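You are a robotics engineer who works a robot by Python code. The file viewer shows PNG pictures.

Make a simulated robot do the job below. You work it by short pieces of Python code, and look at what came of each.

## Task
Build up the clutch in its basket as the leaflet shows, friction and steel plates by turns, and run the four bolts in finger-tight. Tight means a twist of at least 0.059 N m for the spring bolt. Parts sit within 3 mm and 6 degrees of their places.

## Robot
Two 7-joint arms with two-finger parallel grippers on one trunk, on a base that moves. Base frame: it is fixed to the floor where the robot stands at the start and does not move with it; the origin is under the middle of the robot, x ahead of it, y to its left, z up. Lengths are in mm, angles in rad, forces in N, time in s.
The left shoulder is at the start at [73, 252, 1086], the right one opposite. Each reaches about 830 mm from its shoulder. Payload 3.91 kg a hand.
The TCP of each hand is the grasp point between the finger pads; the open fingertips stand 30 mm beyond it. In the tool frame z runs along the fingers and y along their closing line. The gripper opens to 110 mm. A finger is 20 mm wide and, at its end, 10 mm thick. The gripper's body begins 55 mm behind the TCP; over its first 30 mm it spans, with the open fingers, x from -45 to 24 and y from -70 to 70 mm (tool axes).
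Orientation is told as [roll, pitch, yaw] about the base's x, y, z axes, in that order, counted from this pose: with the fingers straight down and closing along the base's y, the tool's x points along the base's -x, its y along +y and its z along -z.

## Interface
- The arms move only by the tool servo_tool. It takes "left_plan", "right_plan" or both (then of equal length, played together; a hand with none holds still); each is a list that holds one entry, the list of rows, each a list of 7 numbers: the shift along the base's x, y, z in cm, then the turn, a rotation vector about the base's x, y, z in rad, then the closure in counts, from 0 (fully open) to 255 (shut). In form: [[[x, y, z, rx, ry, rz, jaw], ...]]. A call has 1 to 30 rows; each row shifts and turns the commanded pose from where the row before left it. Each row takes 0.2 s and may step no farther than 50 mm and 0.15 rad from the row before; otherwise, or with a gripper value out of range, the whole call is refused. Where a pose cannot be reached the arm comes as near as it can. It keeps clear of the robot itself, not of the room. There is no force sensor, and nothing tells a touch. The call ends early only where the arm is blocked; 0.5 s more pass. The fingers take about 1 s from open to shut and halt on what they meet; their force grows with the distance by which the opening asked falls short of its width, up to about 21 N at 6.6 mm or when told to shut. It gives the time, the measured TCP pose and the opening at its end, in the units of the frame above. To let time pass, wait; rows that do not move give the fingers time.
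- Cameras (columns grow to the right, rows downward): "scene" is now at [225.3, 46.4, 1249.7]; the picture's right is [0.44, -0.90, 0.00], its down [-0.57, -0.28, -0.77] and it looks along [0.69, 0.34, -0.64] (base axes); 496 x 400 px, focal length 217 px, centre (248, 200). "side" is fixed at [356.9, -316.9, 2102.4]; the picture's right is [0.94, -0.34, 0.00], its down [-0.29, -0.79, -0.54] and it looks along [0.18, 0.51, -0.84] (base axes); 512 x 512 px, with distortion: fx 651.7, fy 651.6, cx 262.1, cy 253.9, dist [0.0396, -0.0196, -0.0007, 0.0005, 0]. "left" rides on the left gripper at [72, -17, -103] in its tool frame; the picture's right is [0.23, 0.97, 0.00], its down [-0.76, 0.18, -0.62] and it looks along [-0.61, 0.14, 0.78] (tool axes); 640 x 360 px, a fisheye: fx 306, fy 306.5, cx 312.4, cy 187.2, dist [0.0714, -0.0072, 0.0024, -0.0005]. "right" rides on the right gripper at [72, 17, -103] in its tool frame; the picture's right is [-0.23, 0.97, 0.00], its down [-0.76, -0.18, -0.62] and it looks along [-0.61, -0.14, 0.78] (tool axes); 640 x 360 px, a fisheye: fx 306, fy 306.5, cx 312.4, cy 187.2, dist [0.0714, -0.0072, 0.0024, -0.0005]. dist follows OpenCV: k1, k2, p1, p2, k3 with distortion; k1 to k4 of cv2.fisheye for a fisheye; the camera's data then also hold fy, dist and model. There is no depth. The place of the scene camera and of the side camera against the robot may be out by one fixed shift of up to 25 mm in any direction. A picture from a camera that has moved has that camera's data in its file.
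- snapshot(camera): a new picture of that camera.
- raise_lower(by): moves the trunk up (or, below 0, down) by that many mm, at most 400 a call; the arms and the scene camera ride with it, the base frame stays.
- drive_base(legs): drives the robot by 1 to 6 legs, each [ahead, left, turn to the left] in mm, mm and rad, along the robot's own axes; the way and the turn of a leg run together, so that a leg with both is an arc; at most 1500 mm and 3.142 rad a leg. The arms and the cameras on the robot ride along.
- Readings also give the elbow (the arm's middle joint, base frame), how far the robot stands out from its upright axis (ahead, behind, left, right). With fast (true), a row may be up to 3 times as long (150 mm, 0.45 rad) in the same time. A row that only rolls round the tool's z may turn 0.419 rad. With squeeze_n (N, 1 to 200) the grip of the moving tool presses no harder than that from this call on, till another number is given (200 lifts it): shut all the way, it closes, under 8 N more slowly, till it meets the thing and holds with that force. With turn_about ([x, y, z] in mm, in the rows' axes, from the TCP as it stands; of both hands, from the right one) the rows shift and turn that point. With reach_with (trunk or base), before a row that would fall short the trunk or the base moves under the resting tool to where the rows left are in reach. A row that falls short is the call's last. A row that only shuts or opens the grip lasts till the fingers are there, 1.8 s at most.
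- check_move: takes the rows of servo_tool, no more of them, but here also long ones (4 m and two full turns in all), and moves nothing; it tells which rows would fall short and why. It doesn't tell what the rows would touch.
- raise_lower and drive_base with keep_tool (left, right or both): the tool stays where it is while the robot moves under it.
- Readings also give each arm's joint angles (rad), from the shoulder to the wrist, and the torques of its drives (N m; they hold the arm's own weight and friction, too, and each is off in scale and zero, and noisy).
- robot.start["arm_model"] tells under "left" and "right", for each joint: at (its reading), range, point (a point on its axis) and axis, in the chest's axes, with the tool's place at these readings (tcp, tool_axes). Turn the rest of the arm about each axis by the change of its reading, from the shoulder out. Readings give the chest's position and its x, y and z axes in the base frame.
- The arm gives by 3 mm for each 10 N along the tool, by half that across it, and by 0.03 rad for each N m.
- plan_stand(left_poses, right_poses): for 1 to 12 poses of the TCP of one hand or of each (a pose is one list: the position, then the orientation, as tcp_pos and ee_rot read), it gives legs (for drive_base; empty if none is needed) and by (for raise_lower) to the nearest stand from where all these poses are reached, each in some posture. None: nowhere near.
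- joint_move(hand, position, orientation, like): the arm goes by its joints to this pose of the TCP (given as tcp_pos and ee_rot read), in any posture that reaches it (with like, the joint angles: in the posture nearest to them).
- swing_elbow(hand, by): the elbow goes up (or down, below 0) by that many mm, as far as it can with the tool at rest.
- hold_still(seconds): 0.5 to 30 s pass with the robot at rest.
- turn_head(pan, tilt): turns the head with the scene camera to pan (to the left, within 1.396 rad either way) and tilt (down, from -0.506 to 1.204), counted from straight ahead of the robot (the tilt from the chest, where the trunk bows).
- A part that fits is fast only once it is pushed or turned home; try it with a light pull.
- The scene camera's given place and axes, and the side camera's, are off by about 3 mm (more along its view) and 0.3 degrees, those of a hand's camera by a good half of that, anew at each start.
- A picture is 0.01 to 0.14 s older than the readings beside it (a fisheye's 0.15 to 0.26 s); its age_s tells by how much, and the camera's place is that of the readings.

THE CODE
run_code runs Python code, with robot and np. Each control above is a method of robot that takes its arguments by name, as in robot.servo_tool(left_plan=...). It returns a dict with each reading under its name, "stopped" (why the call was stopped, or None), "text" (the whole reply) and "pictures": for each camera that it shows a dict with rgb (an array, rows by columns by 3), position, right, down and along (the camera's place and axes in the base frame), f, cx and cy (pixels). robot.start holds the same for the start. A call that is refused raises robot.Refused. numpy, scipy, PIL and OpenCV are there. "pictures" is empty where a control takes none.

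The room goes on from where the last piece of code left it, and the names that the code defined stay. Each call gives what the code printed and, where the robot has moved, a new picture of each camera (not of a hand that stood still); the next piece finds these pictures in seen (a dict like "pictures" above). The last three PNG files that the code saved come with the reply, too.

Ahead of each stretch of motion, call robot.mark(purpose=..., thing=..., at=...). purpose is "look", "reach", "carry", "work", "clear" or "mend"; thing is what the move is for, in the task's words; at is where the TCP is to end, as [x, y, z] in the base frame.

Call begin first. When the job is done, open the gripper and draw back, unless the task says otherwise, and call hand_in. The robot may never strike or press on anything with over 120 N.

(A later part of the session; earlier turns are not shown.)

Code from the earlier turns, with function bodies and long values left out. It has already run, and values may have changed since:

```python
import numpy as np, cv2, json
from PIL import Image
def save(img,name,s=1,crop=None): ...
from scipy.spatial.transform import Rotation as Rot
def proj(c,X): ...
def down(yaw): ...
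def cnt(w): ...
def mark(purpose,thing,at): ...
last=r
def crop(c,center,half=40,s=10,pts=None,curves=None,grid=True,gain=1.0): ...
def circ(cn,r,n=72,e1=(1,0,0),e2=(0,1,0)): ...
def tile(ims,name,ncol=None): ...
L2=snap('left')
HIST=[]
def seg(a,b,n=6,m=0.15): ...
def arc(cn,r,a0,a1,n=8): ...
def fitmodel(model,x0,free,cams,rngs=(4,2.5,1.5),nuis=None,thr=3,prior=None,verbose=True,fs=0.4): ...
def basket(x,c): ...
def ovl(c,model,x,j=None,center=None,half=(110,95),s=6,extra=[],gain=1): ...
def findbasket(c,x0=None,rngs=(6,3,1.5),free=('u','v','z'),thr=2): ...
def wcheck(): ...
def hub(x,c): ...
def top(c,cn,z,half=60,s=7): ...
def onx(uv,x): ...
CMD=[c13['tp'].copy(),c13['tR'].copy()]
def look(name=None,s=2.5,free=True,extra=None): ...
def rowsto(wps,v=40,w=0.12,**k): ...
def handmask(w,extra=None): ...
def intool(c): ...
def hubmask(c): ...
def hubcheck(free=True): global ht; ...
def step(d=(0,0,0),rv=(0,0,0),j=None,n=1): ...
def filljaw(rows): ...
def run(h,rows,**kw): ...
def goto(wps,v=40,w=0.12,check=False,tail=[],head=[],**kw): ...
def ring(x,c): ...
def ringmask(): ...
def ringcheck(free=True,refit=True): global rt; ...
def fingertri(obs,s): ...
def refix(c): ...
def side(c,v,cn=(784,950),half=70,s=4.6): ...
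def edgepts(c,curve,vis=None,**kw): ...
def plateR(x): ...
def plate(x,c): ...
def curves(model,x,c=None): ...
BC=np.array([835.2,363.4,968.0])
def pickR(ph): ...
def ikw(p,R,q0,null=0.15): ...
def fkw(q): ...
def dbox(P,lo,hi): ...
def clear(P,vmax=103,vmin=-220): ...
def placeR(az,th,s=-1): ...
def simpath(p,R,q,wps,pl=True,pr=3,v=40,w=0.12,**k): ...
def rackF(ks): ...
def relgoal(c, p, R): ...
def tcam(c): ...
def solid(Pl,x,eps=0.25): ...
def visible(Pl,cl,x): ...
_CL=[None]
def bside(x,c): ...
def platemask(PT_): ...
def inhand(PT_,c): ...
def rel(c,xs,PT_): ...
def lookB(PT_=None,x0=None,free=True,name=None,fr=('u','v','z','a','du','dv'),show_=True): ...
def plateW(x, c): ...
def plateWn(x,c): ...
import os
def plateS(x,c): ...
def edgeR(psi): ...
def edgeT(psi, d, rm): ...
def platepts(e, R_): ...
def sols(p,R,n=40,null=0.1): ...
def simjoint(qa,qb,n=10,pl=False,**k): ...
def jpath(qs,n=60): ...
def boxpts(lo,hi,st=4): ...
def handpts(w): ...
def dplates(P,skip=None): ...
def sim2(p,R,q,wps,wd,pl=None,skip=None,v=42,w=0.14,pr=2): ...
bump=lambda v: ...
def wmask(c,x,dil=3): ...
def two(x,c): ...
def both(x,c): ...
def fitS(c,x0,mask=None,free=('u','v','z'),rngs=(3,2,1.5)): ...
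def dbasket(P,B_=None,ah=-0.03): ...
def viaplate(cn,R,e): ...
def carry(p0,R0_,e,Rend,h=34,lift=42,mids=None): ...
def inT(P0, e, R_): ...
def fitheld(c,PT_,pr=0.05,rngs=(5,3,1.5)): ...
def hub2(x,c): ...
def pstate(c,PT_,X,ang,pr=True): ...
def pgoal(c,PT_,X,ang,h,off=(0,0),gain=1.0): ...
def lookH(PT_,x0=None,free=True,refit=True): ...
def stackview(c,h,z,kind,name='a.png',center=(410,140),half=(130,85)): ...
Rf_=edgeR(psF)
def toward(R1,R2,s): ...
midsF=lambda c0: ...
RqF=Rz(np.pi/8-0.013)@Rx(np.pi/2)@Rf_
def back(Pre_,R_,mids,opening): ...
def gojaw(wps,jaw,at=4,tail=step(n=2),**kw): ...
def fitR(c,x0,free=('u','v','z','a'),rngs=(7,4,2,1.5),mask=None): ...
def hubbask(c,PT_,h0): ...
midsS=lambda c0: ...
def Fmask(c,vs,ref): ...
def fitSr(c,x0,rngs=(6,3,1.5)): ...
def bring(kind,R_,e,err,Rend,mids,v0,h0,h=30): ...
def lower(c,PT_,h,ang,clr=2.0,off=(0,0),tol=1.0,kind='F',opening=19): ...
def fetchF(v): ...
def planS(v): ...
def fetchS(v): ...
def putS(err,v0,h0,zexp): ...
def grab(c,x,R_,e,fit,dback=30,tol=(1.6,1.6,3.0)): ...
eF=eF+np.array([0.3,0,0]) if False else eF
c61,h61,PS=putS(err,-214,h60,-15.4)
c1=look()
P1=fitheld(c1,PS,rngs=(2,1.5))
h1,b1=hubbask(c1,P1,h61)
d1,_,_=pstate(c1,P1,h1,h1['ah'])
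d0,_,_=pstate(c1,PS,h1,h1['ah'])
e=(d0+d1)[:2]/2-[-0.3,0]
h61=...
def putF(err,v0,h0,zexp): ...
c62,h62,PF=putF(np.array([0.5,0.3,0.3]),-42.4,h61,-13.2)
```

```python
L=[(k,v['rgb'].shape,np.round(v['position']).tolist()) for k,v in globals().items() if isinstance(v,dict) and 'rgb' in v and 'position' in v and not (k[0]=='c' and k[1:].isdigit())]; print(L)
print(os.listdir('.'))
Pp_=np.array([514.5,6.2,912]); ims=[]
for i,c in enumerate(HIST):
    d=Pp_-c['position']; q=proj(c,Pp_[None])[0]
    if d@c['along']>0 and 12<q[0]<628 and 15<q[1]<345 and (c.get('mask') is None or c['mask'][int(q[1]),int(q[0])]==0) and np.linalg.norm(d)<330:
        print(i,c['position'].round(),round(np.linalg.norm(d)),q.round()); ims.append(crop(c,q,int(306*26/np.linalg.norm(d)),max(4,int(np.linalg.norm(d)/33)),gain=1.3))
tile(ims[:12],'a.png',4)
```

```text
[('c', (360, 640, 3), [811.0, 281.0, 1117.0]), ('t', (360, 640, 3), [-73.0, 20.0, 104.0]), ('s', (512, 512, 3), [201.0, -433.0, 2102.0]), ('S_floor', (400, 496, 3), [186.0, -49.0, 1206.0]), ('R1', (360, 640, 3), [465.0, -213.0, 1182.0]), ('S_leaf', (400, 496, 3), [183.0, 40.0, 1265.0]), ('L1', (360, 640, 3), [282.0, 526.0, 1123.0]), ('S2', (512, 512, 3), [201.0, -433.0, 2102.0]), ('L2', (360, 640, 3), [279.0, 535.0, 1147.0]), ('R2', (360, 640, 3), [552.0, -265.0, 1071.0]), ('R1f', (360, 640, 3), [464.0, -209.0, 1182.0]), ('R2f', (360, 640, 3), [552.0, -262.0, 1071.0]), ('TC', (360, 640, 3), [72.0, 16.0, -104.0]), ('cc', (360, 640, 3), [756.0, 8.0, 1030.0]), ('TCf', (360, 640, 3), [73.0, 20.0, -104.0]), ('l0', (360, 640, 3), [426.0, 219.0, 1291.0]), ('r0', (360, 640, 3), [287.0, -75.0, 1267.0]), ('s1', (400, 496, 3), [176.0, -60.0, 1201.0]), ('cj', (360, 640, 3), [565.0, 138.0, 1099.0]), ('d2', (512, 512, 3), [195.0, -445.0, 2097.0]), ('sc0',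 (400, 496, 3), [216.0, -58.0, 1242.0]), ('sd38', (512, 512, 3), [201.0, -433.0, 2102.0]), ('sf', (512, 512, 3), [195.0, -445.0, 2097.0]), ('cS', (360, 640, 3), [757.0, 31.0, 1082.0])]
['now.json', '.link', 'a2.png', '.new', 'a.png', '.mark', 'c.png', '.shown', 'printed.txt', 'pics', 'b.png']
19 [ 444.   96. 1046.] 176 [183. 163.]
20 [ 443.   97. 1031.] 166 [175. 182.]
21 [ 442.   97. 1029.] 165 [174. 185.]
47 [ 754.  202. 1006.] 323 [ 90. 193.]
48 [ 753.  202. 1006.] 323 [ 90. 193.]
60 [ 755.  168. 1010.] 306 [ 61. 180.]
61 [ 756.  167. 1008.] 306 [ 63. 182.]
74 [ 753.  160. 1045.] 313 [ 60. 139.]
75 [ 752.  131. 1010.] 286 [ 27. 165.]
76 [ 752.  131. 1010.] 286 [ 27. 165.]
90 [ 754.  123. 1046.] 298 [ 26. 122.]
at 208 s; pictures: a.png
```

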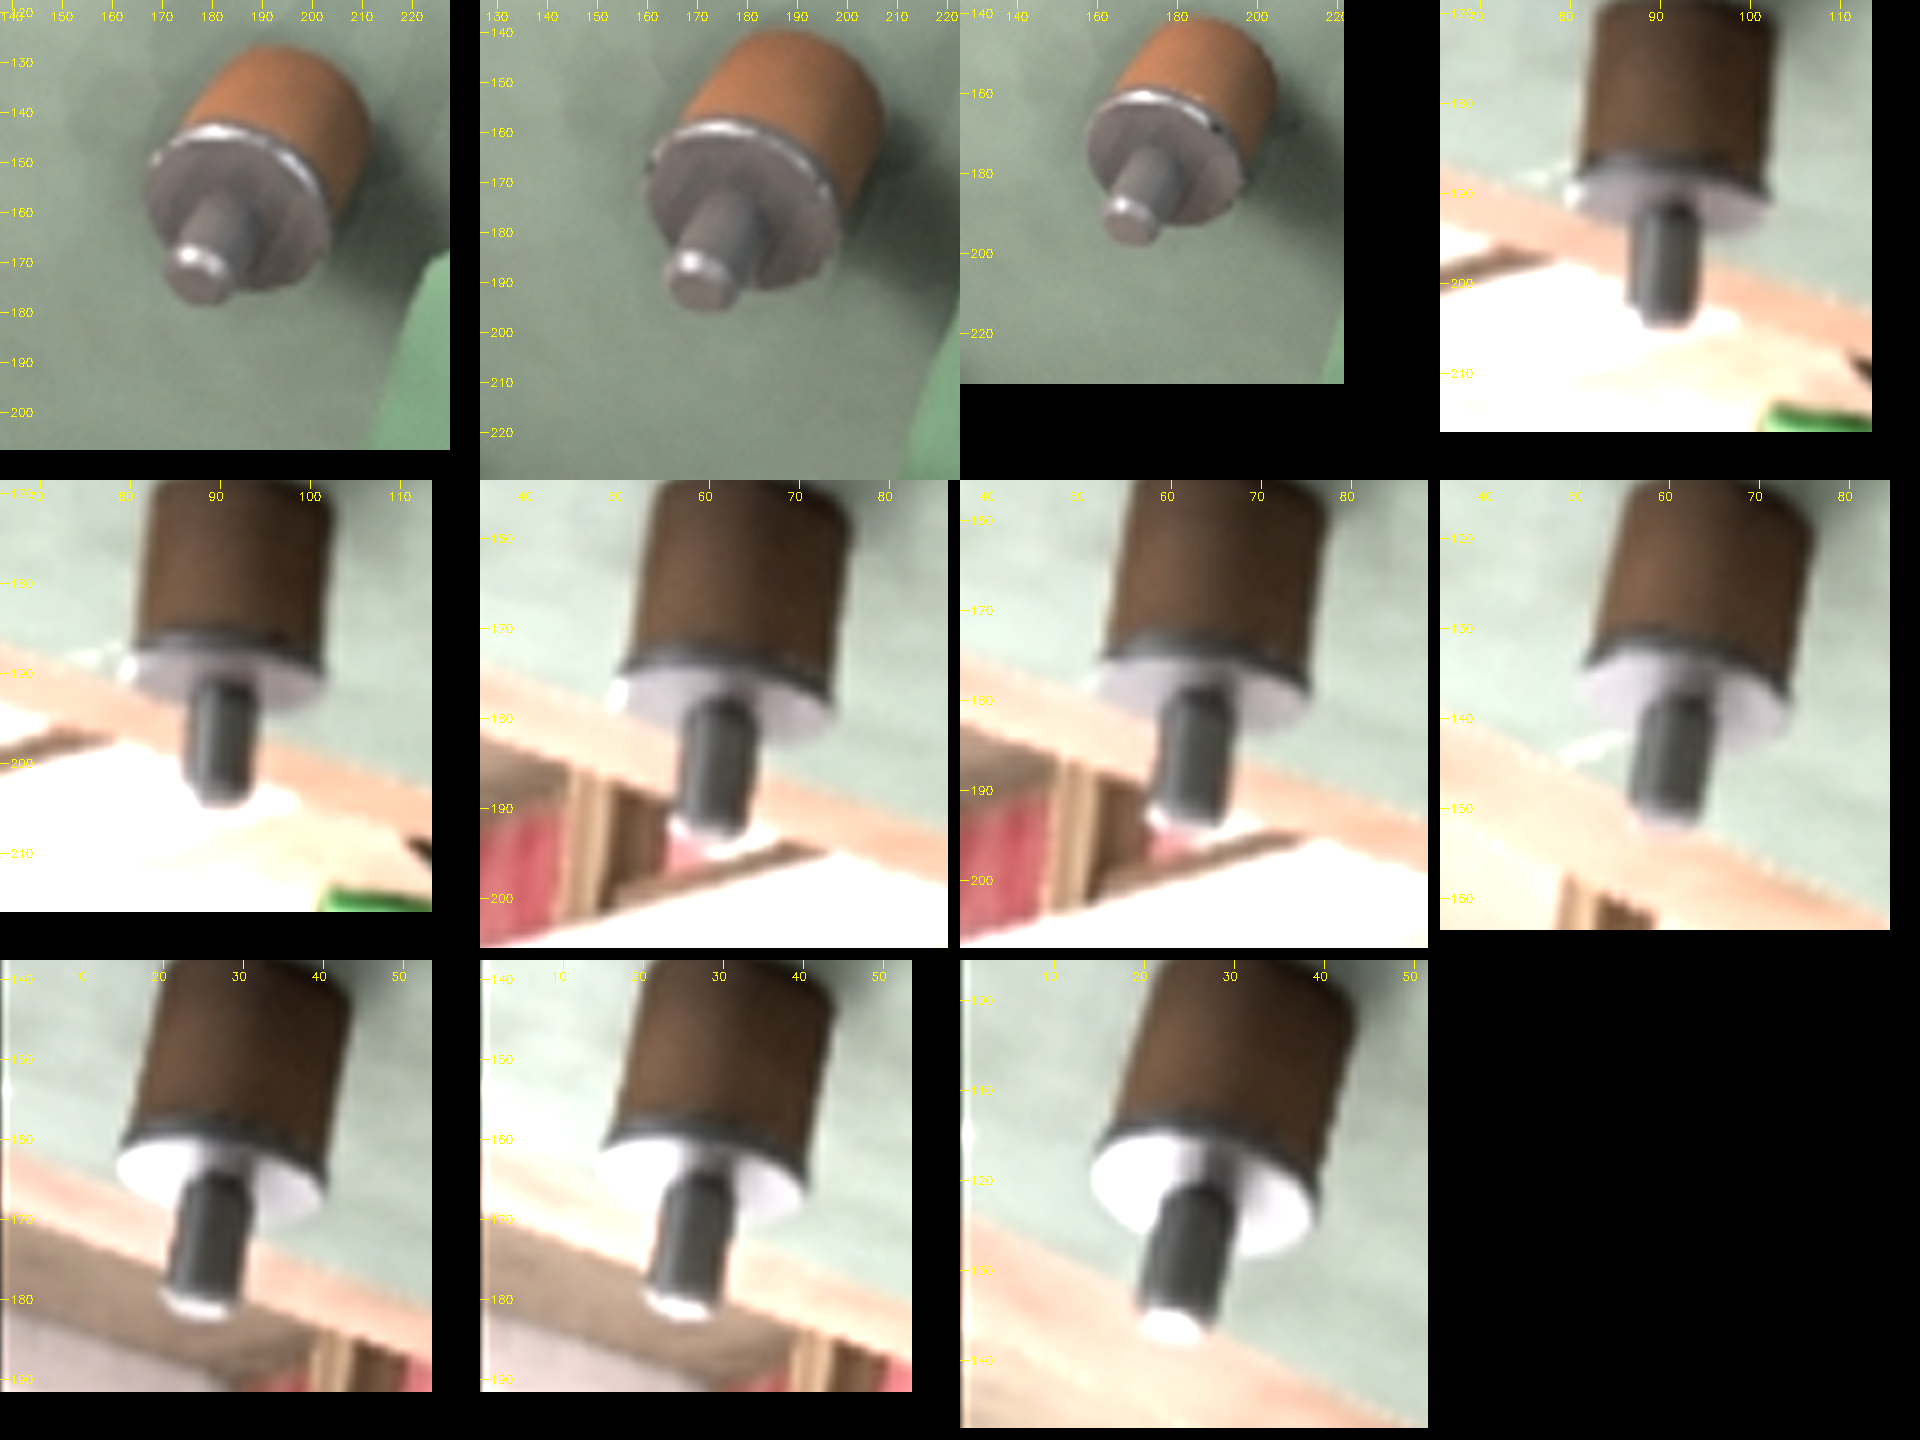

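```python
def cyl(cn,r,z0,z1,c,top=True,bot=True,sil=True,n=12,trim=0.12):
    # edges of an upright cylinder as seen from the camera (whose place is kept in _CL)
    if c is not None: _CL[0]=c['position']
    cl=_CL[0]; p=np.array([cn[0],cn[1],0.]); d=(cl-p)*[1,1,0]; D=np.linalg.norm(d); an=np.arctan2(d[1],d[0]); b=np.arccos(min(r/D,1)); L=[]; Z=np.array([0,0,1.])
    if top=='far': L.append(arc(p+z1*Z,r,an+b+0.15,an+2*np.pi-b-0.15,n))
    elif top=='near': L.append(arc(p+z1*Z,r,an-b+0.15,an+b-0.15,n))
    elif top: L.append(circ(p+z1*Z,r,2*n))
    if bot: L.append(arc(p+z0*Z,r,an-b+0.15,an+b-0.15,n))
    if sil:
        for s in(1,-1):
            q=p+r*np.array([np.cos(an+s*b),np.sin(an+s*b),0]); L.append(seg(q+z0*Z,q+z1*Z,max(3,int(abs(z1-z0)/1.3)),trim))
    return L
def fitmulti(model,x0,free,cams,**k):
    # for models whose curves depend on the camera: one copy of the curves for each camera
    def m(x,c):
        o=[]
        for j,cj in enumerate(cams):
            cv=model(x,cj); mine=c is not None and np.linalg.norm(c['position']-cj['position'])<6 and c['rgb'] is cj['rgb']
            o+=[(k_[0] if isinstance(k_,tuple) else k_) for k_ in cv] if c is None else (cv if mine else [None]*len(cv))
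        return o
    return fitmodel(m,x0,free,cams,**k)
def pusher(x,c):
    cn=(x['u'],x['v']); L=cyl(cn,x['rf'],x['z']-x['tf'],x['z'],c,top='far',sil=False)+cyl(cn,x['rp'],x['z']+2,x['z']+x['hp'],c,top='far',bot=False)
    return L
def pushH(x,c): return pusher(x,c)+cyl((x['u'],x['v']),x['rh'],x['z']-x['hh'],x['z']-x['tf']-1,c,top=False)
PU=dict(u=514.5,v=6.2,z=909,rf=10,tf=2.5,rp=3.6,hp=13,rh=9.8,hh=20)
cm=[HIST[i] for i in(19,20,75,90)]
pre=[]
for c in cm:
    x=fitmodel(pushH,PU,['u','v'],[c],rngs=(5,3,1.5),thr=3,verbose=False); pre.append(dict(c,position=c['position']-np.array([x['u']-PU['u'],x['v']-PU['v'],0]))); print(round(x['u'],1),round(x['v'],1))
xp=fitmulti(pushH,PU,['u','v','z','rf','tf','rp','hp','rh','hh'],pre,rngs=(3,2,1.5),nuis=2,thr=3,prior={'z':(909,1.0)})
tile([ovl(c,pushH,xp,j=j,half=(32,38) if j<2 else (22,26),s=7 if j<2 else 10,gain=1.1) for j,c in enumerate(pre)],'a.png')
save(L2['rgb'],'b.png',2.8)
```

```text
514.1 6.5
513.1 8.3
512.4 4.6
512.4 5.2
Traceback (most recent call last):
  File "code129", line 31, in <module>
    xp=fitmulti(pushH,PU,['u','v','z','rf','tf','rp','hp','rh','hh'],pre,rngs=(3,2,1.5),nuis=2,thr=3,prior={'z':(909,1.0)})
  File "code129", line 21, in fitmulti
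    return fitmodel(m,x0,free,cams,**k)
  File "code28", line 47, in fitmodel
    s=least_squares(f,np.r_[[x[k] for k in free],d.ravel()[:nn]],x_scale='jac'); f(s.x)
  File "code28", line 40, in f
    X=np.vstack([cvs[i][idx] for i,idx,uv,n in E[j]]); q=proj(shiftcam(c,dd[j]),X)
                 ~~~~~~^^^^^
IndexError: index 7 is out of bounds for axis 0 with size 7
at 208 s; pictures: none, as the robot has not moved
```

```python
def cyl(cn,r,z0,z1,c,top=True,bot=True,sil=True,n=12,trim=0.12,ns=8):
    if c is not None: _CL[0]=c['position']
    cl=_CL[0]; p=np.array([cn[0],cn[1],0.]); d=(cl-p)*[1,1,0]; D=np.linalg.norm(d); an=np.arctan2(d[1],d[0]); b=np.arccos(min(r/D,1)); L=[]; Z=np.array([0,0,1.])
    if top=='far': L.append(arc(p+z1*Z,r,an+b+0.15,an+2*np.pi-b-0.15,n))
    elif top=='near': L.append(arc(p+z1*Z,r,an-b+0.15,an+b-0.15,n))
    elif top: L.append(circ(p+z1*Z,r,2*n))
    if bot: L.append(arc(p+z0*Z,r,an-b+0.15,an+b-0.15,n))
    if sil:
        for s in(1,-1):
            q=p+r*np.array([np.cos(an+s*b),np.sin(an+s*b),0]); L.append(seg(q+z0*Z,q+z1*Z,ns,trim))
    return L
xp=fitmulti(pushH,PU,['u','v','z','rf','tf','rp','hp','rh','hh'],pre,rngs=(3,2,1.5),nuis=2,thr=3,prior={'z':(909,1.0)})
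tile([ovl(c,pushH,xp,j=j,half=(32,38) if j<2 else (22,26),s=7 if j<2 else 10,gain=1.1) for j,c in enumerate(pre)],'a.png')
save(L2['rgb'],'b.png',2.8)
```

```text
{'u': (513.92, 1.171), 'v': (6.27, 1.207), 'z': (909.56, 1.007), 'rf': (10.92, 0.203), 'tf': (-0.033, 0.557), 'rp': (3.936, 0.062), 'hp': (11.68, 0.325), 'rh': (10.23, 0.087), 'hh': (19.92, 0.354)} n 287 mad 0.17 [[0.6, -1.2, -2.0], [-0.6, 0.6, 0.6], [-0.2, 0.2, -0.5], [0.5, 0.6, 0.8]]
at 208 s; pictures: a.png, b.png
```

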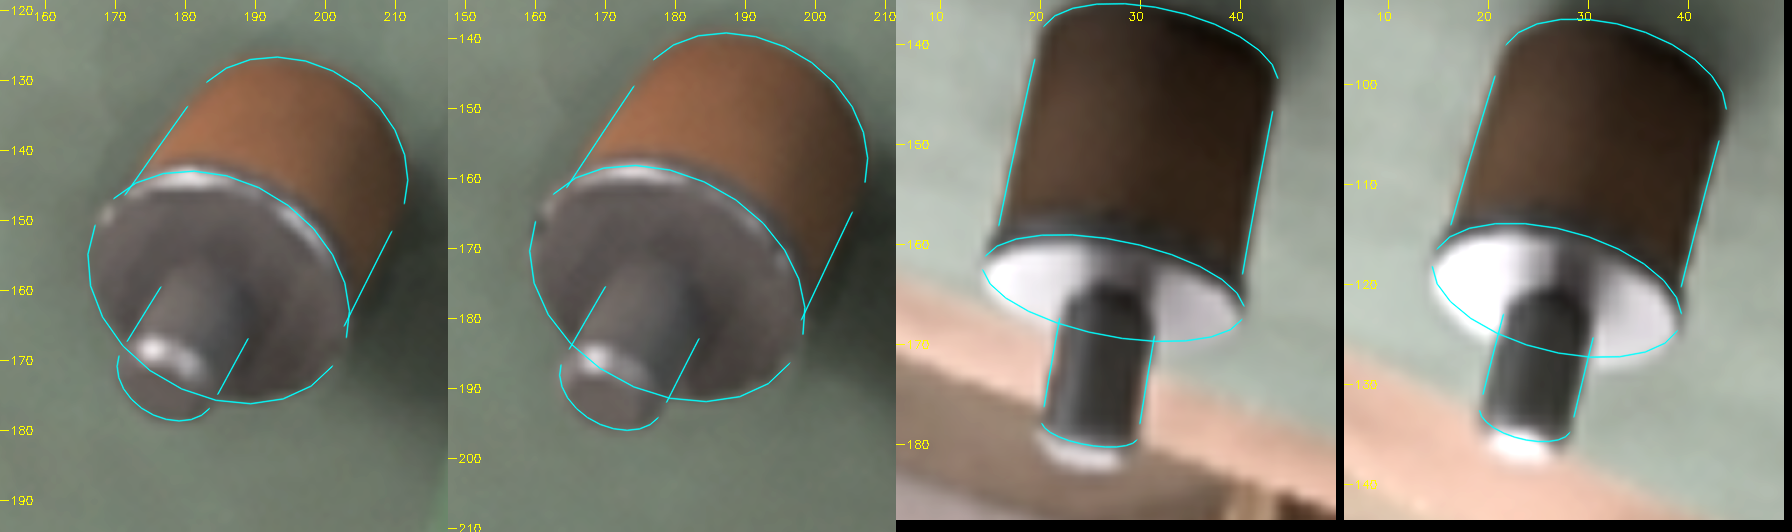

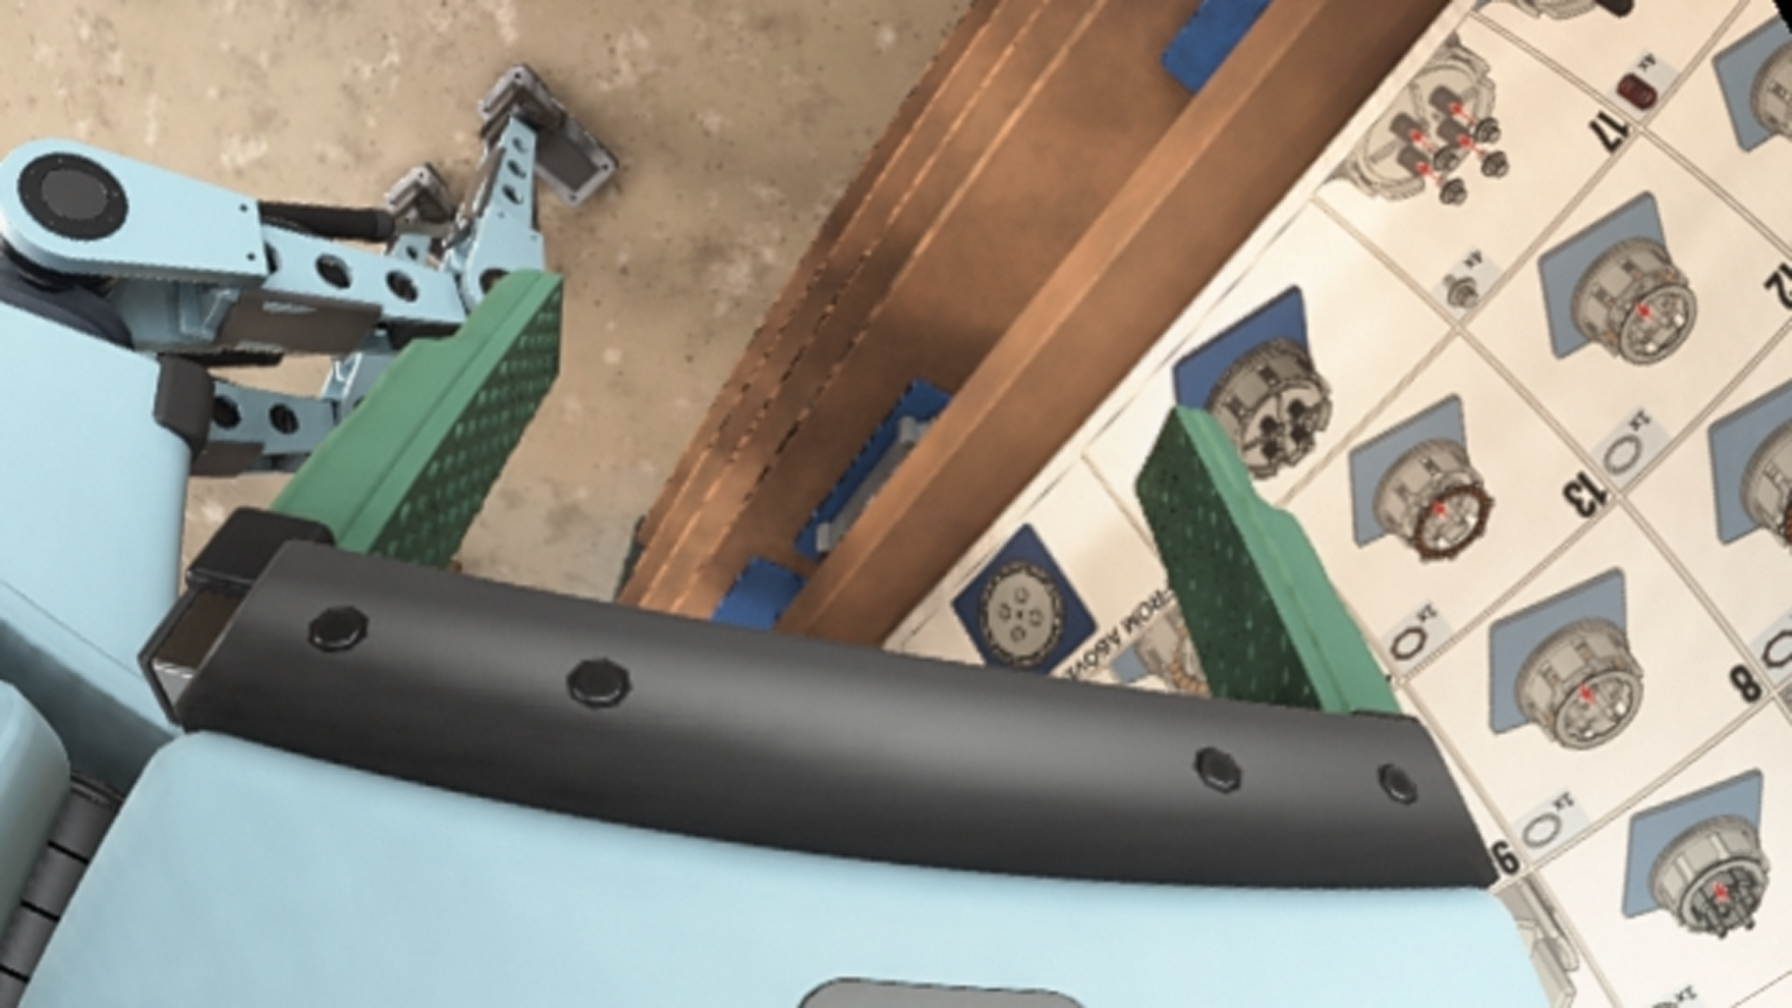

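```python
q0=np.array(last['right_joint angles']); print(q0)
for yaw in(0,-np.pi/2,-np.pi):
    R_=down(yaw); print('yaw',round(yaw,2),R_[:,0].round(2))
    qb_,err,pts=ikw(BC+[0,0,50],R_,[1.7,1.2,-1.8,1.4,-1.3,1.4,-0.5],0.02); print('  basket',qb_.round(2),round(err,1),pts[3].round())
    for z in(990,970,942):
        q,err,pts=ikw([514.5,6.2,z],R_,[1.9,1.7,-1.8,2.2,-1.6,1.4,qb_[6]],0.02); print('  pusher',z,q.round(2),round(err,1),pts[3].round())
```

```text
[ 1.65  0.98 -1.78  1.07 -0.44  1.19 -1.74]
yaw 0 [-1.  0.  0.]
  basket [ 1.79  0.67 -1.69  1.02 -1.51  1.47 -2.26] 0.0 [ 618.  146. 1237.]
  pusher 990 [ 1.7   2.22 -1.77  2.42 -1.74  1.36 -2.41] 0.0 [ 273. -172. 1250.]
  pusher 970 [ 1.67  2.2  -1.83  2.4  -1.79  1.29 -2.39] 0.0 [ 281. -173. 1253.]
  pusher 942 [ 1.62  2.15 -1.91  2.37 -1.86  1.18 -2.36] 0.0 [ 295. -172. 1256.]
yaw -1.57 [-0.  1.  0.]
  basket [ 1.8   0.66 -1.72  1.02 -1.48  1.46 -0.69] 0.0 [ 618.  146. 1241.]
  pusher 990 [ 1.71  2.23 -1.77  2.42 -1.74  1.37 -0.84] 0.0 [ 272. -172. 1247.]
  pusher 970 [ 1.69  2.2  -1.84  2.4  -1.79  1.3  -0.82] 0.0 [ 279. -173. 1249.]
  pusher 942 [ 1.65  2.16 -1.92  2.37 -1.86  1.2  -0.79] 0.0 [ 293. -172. 1252.]
yaw -3.14 [1. 0. 0.]
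  basket [ 1.83  0.66 -1.79  1.02 -1.44  1.43  0.88] 0.0 [ 618.  148. 1247.]
  pusher 990 [ 1.71  2.23 -1.77  2.42 -1.74  1.37  0.73] 0.0 [ 272. -172. 1247.]
  pusher 970 [ 1.69  2.2  -1.84  2.4  -1.79  1.3   0.75] 0.0 [ 279. -173. 1249.]
  pusher 942 [ 1.65  2.16 -1.92  2.37 -1.86  1.2   0.78] 0.0 [ 293. -172. 1252.]
at 208 s; pictures: none, as the robot has not moved
```

```python
Rd=down(-np.pi/2); PU.update(u=513.5,v=6.0,z=910.2,rf=10.8,tf=2.0,rp=3.95,hp=12.3,rh=10.2,hh=20.5)
Pk=np.array([513.5,6.0,942.2]); Pre=Pk+[0,0,32]
wps=back(Pre,Rd,[((752,240,1036),0.35),((660,130,1022),0.75),((545,28,992),1.0)],22)
sim2(CMD[0],CMD[1],last['right_joint angles'],wps,22,pr=2)
t=robot.check_move(right_plan=[filljaw(rowsto(wps+[(Pk,Rd)],42,0.135))])['text']; print(t)
if 'every row' in t:
    mark('reach','pusher',Pk); gojaw(wps,cnt(24))
    c63=look(); xp=fitmodel(pushH,PU,['u','v','z'],[c63],rngs=(6,3,1.5),prior={'z':(910.2,1.5)})
    Image.fromarray(ovl(c63,pushH,xp,half=(70,60),s=9)).save('a.png')
```

```text
0 [ 796.  329. 1002.] [ 1.65  0.98 -1.78  1.06 -0.45  1.2  -1.74] 0.0 {'rack': 75, 'walls': 134, 'bask': 0, 'leaf': 139, 'table': 84, 'wall': 38}
   2 [ 783.  296. 1031.] [ 1.78  1.11 -1.85  1.25 -0.58  1.16 -1.57] 0.0 {'rack': 92, 'walls': 144, 'bask': 21, 'leaf': 135, 'table': 112, 'wall': 57}
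   4 [ 747.  234. 1035.] [ 1.98  1.32 -1.97  1.56 -0.92  1.14 -1.24] 0.0 {'rack': 92, 'walls': 141, 'bask': 62, 'leaf': 114, 'table': 115, 'wall': 97}
   6 [ 694.  170. 1027.] [ 2.1   1.54 -2.01  1.85 -1.26  1.25 -0.95] 0.0 {'rack': 102, 'walls': 98, 'bask': 128, 'leaf': 115, 'table': 106, 'wall': 154}
   8 [ 638.  110. 1016.] [ 2.12  1.77 -1.98  2.09 -1.51  1.42 -0.79] 0.0 {'rack': 127, 'walls': 91, 'bask': 210, 'leaf': 121, 'table': 95, 'wall': 215}
   10 [ 576.   56. 1000.] [ 2.07  2.01 -1.94  2.29 -1.68  1.52 -0.77] 0.0 {'rack': 160, 'walls': 133, 'bask': 267, 'leaf': 144, 'table': 80, 'wall': 280}
   12 [523.  13. 980.] [ 1.99  2.23 -1.95  2.4  -1.81  1.52 -0.84] 0.0 {'rack': 191, 'walls': 176, 'bask': 319, 'leaf': 162, 'table': 61, 'wall': 340}
   13 [514.   6. 974.] [ 1.98  2.27 -1.96  2.41 -1.83  1.51 -0.87] 0.0 {'rack': 197, 'walls': 183, 'bask': 335, 'leaf': 162, 'table': 55, 'wall': 357}
  min {'rack': 75, 'walls': 88, 'bask': 0, 'leaf': 110, 'table': 55, 'wall': 38} rows 14
every row is in reach
right t 211.4 T [513.3   7.1 976.5] rpy [0.0, 0.006, -1.57] open 24.1 q [ 1.93  2.26 -1.94  2.41 -1.82  1.47 -0.86] elb [ 260. -169. 1200.] stop None {}
look 96 tcp [513.92   6.27 974.62] [0.0013, 0.0036, -1.5691] meas-cmd [0.42 0.27 0.42] [0.0036, -0.0013, 0.0017]
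{'u': (513.16, 0.141), 'v': (4.99, 0.448), 'z': (910.49, 1.156)} n 65 mad 0.37
at 211 s; pictures: scene, right, side, a.png
```

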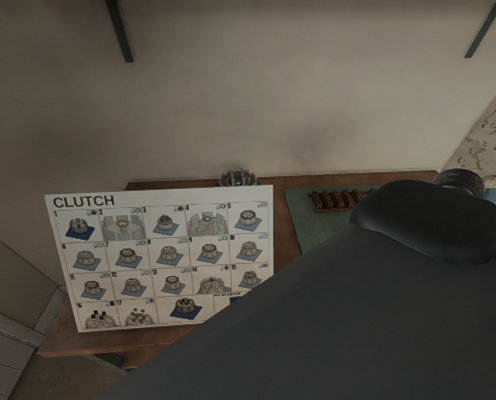

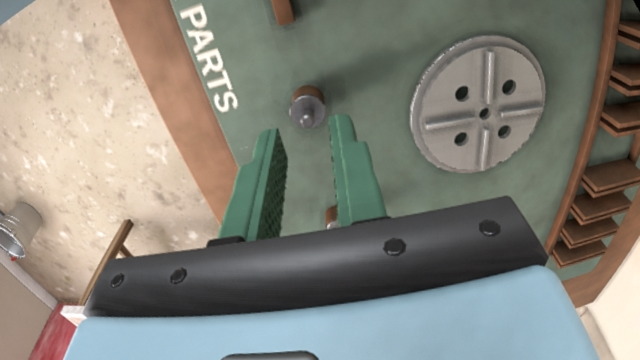

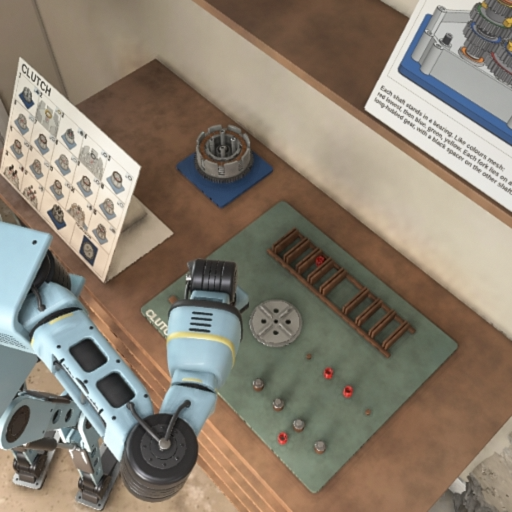

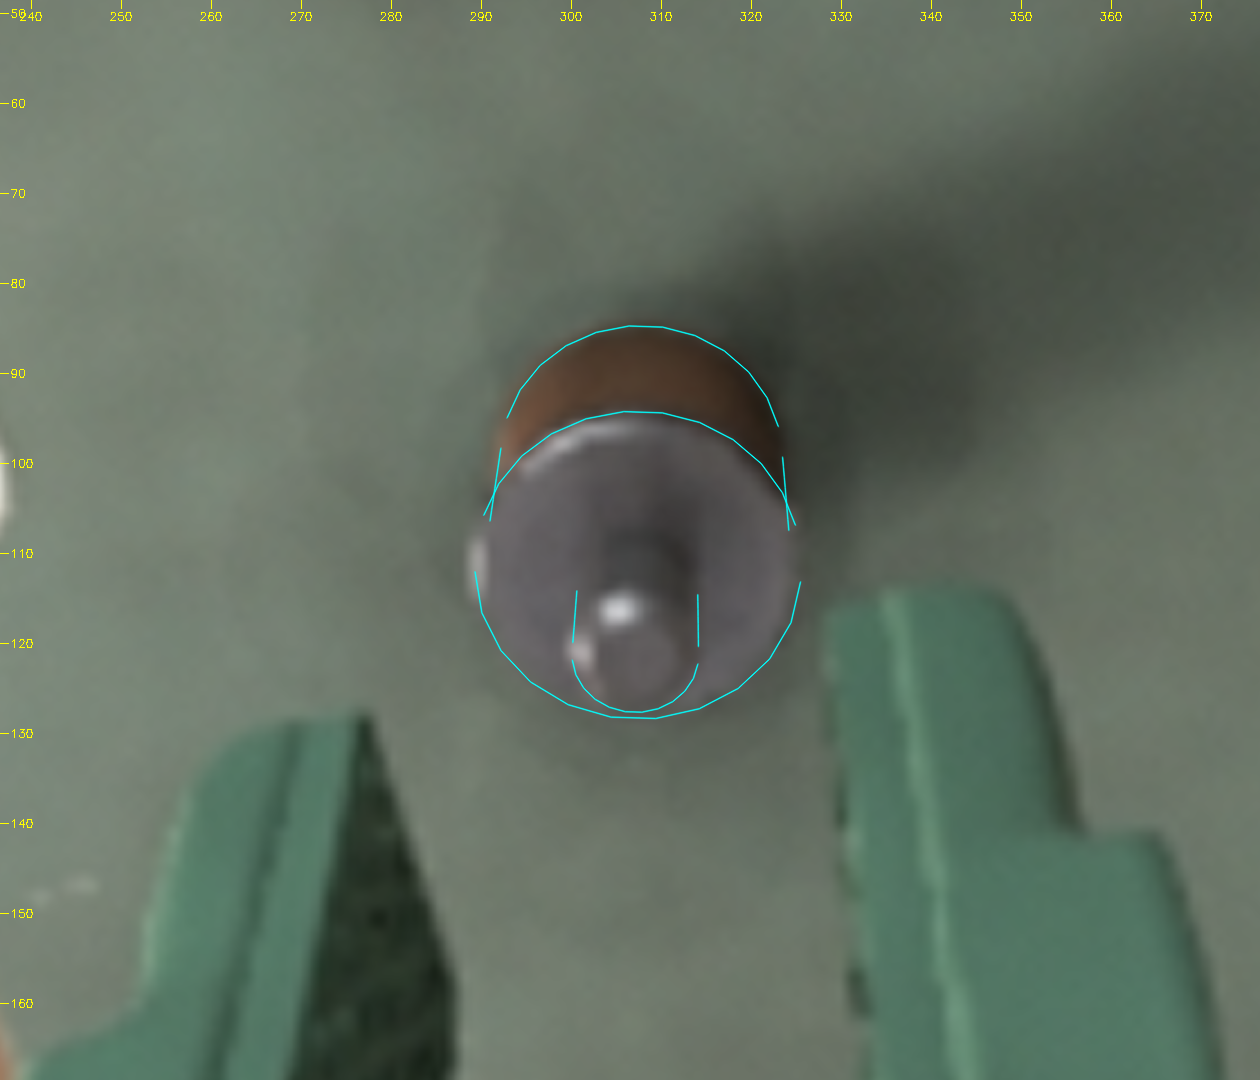

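```python
goal=relgoal(c63,[xp['u']+0.4,xp['v'],xp['z']+33.2],Rd)[0]
r=goto([(goal+[0,0,18],Rd,None,12),(goal,Rd,None,9)],tail=step(n=2))
c64=look(); xp1=fitmodel(pushH,xp,['u','v','z'],[c64],rngs=(6,3,1.5),prior={'z':(xp['z'],1.0)})
e=np.array([xp1[k] for k in'uvz'])-c64['tp']; print(e)
if abs(e[0]+0.4)<1.8 and abs(e[1])<2.5 and -35.5<e[2]<-30: run('right',step(j=255))
c65=look(free=False)
tile([ovl(c64,pushH,xp1,half=(50,55),s=9),ovl(c65,pushH,xp1,half=(50,55),s=9)],'a.png')
```

```text
right t 212.9 T [513.4   4.9 943.6] rpy [0.0, 0.006, -1.57] open 24.1 q [ 1.93  2.25 -2.05  2.37 -1.9   1.38 -0.87] elb [ 266. -168. 1201.] stop None {}
look 97 tcp [513.65   4.48 942.57] [0.0012, 0.0071, -1.5688] meas-cmd [ 0.41 -0.31 -0.81] [0.0071, -0.0012, 0.002]
{'u': (513.02, 0.121), 'v': (5.57, 0.352), 'z': (910.04, 0.693)} n 58 mad 0.3 
[ -0.63   1.08 -32.52]
right t 213.7 T [513.4   4.9 943.6] rpy [-0.001, -0.001, -1.571] open 6.5 q [ 1.93  2.24 -2.05  2.37 -1.9   1.38 -0.86] elb [ 270. -171. 1201.] stop None {}
look 98 tcp [514.14   4.81 942.05] [0.0002, -0.0008, -1.5689] meas-cmd [ 0.8   0.1  -1.12] [-0.0022, 0.0001, 0.0015]
at 214 s; pictures: scene, right, side, a.png
```

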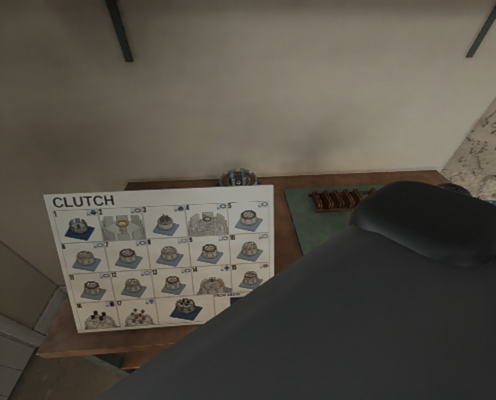

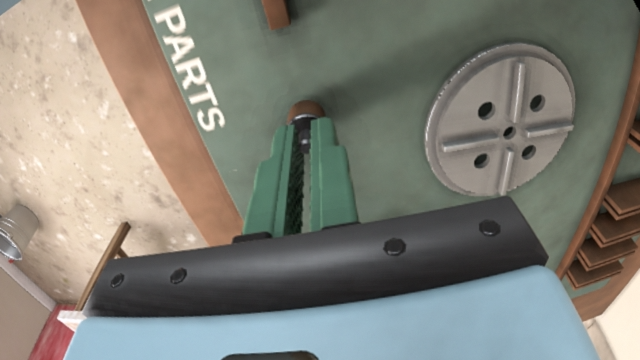

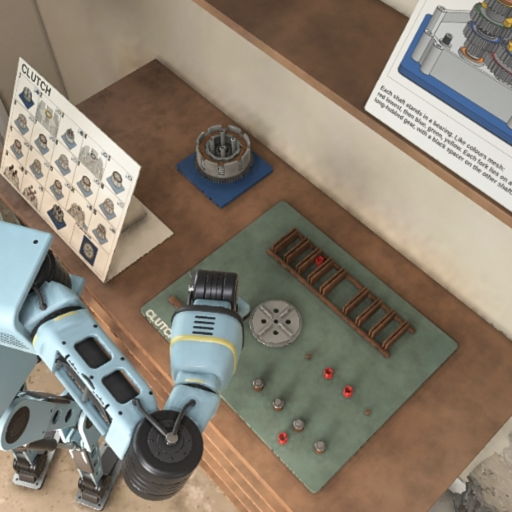

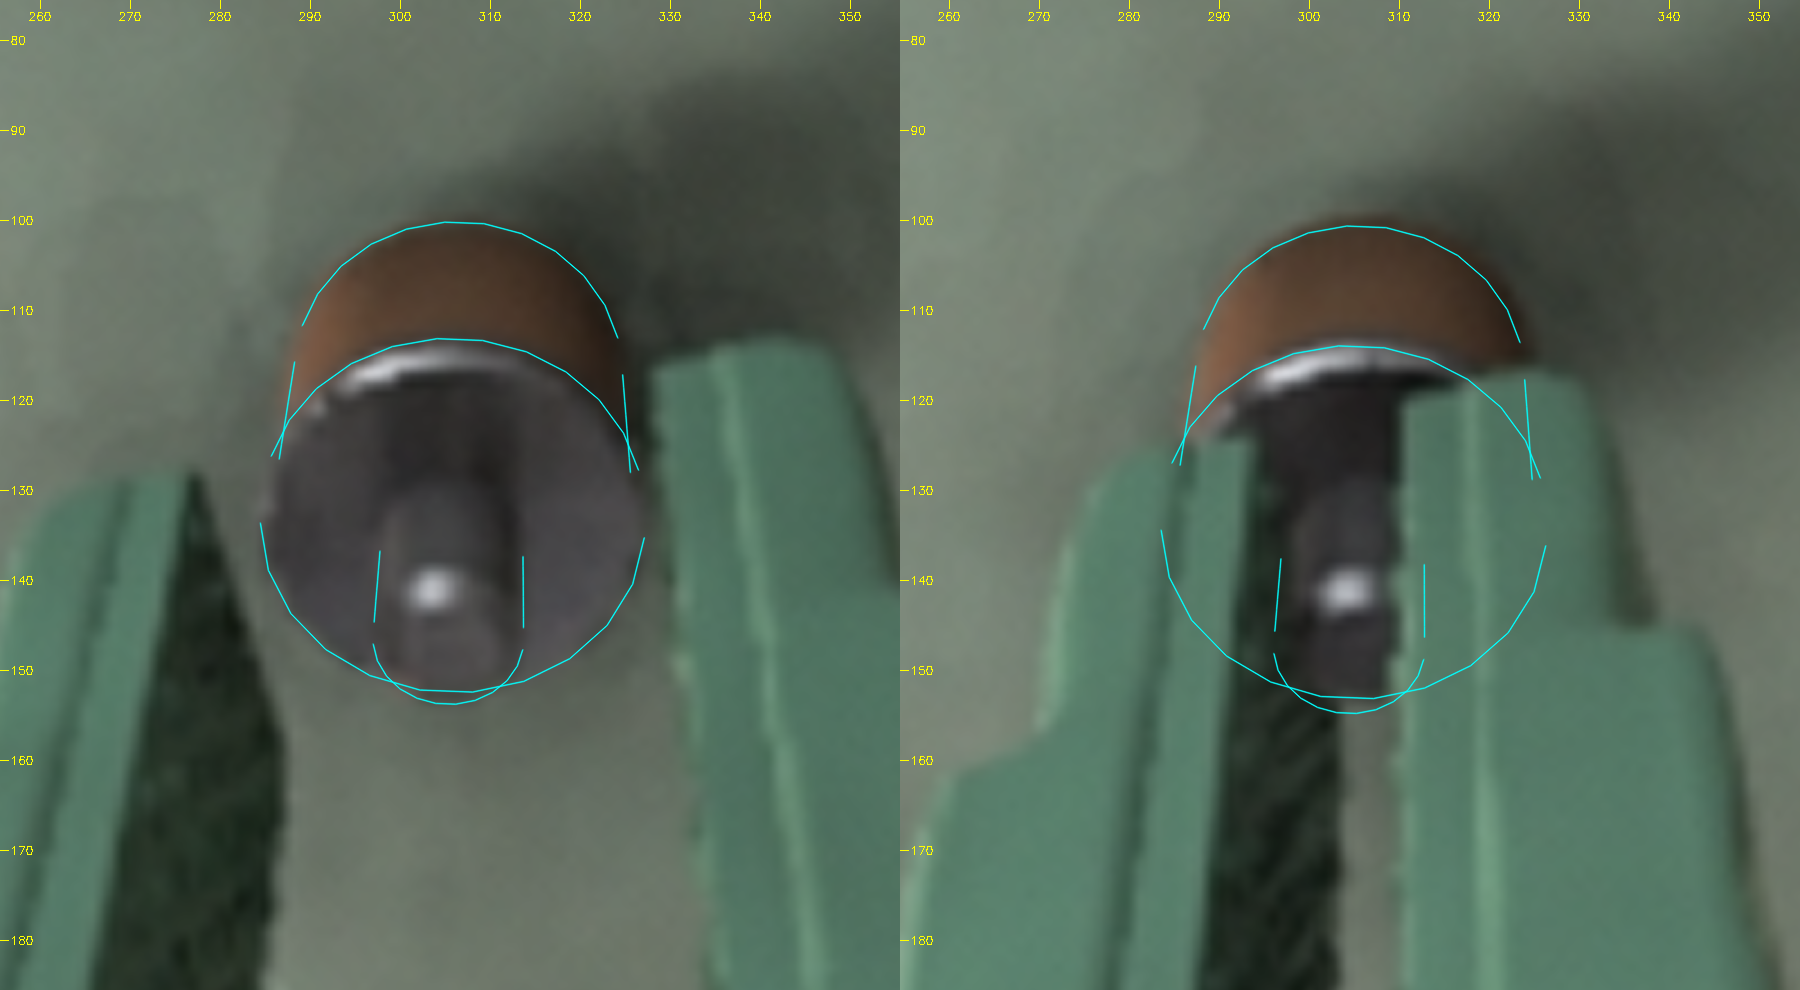

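```python
eP=c64['tR'].T@(np.array([xp1[k] for k in'uvz'])-c64['tp']); print(eP)
Rb=down(-np.pi/2+0.07); Pb_=BC+[0,0,-13+2+20+10]-Rb@eP; p0=CMD[0].copy()
wps=[(p0+[0,0,12],Rd,None,10),(p0+[0,0,28],Rd,None,18),(p0+[25,22,52],Rd),((730,240,1050),toward(Rd,Rb,0.7)),(Pb_+[-12,-14,36],Rb),(Pb_+[0,0,22],Rb,None,25),(Pb_,Rb,None,15)]
sim2(p0,Rd,last['right_joint angles'],wps,7,pl=np.array([eP+[0,0,22]]),pr=3)
t=robot.check_move(right_plan=[filljaw(rowsto(wps,42,0.135))])['text']; print(t)
if 'every row' in t:
    mark('carry','pusher',Pb_-[0,0,30]); goto(wps,v=42,tail=step(n=2))
    c66=look(); h66,b66=hubbask(c66,None,h62); save(c66['rgb'],'b.png',3,crop=(180,40,460,240))
```

```text
[ 0.85 -0.67 32.53]
   0 [513.   5. 949.] [ 1.93  2.24 -2.03  2.38 -1.89  1.4  -0.86] 0.0 {'rack': 185, 'walls': 171, 'bask': 334, 'leaf': 162, 'table': 2, 'wall': 362}
   3 [551.  40. 999.] [ 1.98  2.08 -1.89  2.37 -1.74  1.54 -0.73] 0.0 {'rack': 180, 'walls': 174, 'bask': 300, 'leaf': 162, 'table': 47, 'wall': 324}
   6 [ 632.  131. 1022.] [ 2.05  1.64 -1.92  2.18 -1.63  1.51 -0.52] 0.0 {'rack': 142, 'walls': 113, 'bask': 209, 'leaf': 86, 'table': 75, 'wall': 241}
   9 [ 714.  223. 1046.] [ 2.05  1.25 -1.9   1.85 -1.51  1.47 -0.51] 0.0 {'rack': 161, 'walls': 121, 'bask': 114, 'leaf': 78, 'table': 98, 'wall': 159}
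   12 [ 796.  316. 1054.] [ 1.98  0.87 -1.87  1.37 -1.42  1.45 -0.64] 0.0 {'rack': 222, 'walls': 203, 'bask': 31, 'leaf': 126, 'table': 110, 'wall': 76}
   15 [ 836.  363. 1026.] [ 1.88  0.65 -1.86  1.02 -1.38  1.41 -0.77] 0.0 {'rack': 219, 'walls': 250, 'bask': 0, 'leaf': 105, 'table': 83, 'wall': 36}
   16 [ 836.  363. 1020.] [ 1.87  0.65 -1.86  1.02 -1.39  1.4  -0.77] 0.0 {'rack': 216, 'walls': 248, 'bask': 0, 'leaf': 102, 'table': 76, 'wall': 36}
  min {'rack': 141, 'walls': 105, 'bask': 0, 'leaf': 78, 'table': 2, 'wall': 36} rows 17
every row is in reach
right t 217.6 T [ 834.5  362.2 1020.4] rpy [-0.003, -0.004, -1.505] open 6.5 q [ 1.86  0.66 -1.83  1.04 -1.41  1.42 -0.75] elb [ 621.  142. 1253.] stop None {}
look 99 tcp [ 836.08  361.5  1019.81] [-0.0035, -0.0048, -1.5021] meas-cmd [ 0.15 -1.09  0.28] [-0.005, 0.0032, -0.0013]
{'u': (835.84, 0.045), 'v': (362.27, 0.074), 'z': (969.43, 0.181), 'ah': (0.073, 0.003)} n 166 mad 0.16 
{'u': (835.55, 0.035), 'v': (361.65, 0.038), 'z': (968.96, 0.102), 'a': (-0.016, 0.001)} n 400 mad 0.3
at 218 s; pictures: scene, right, side, a.png, b.png
```

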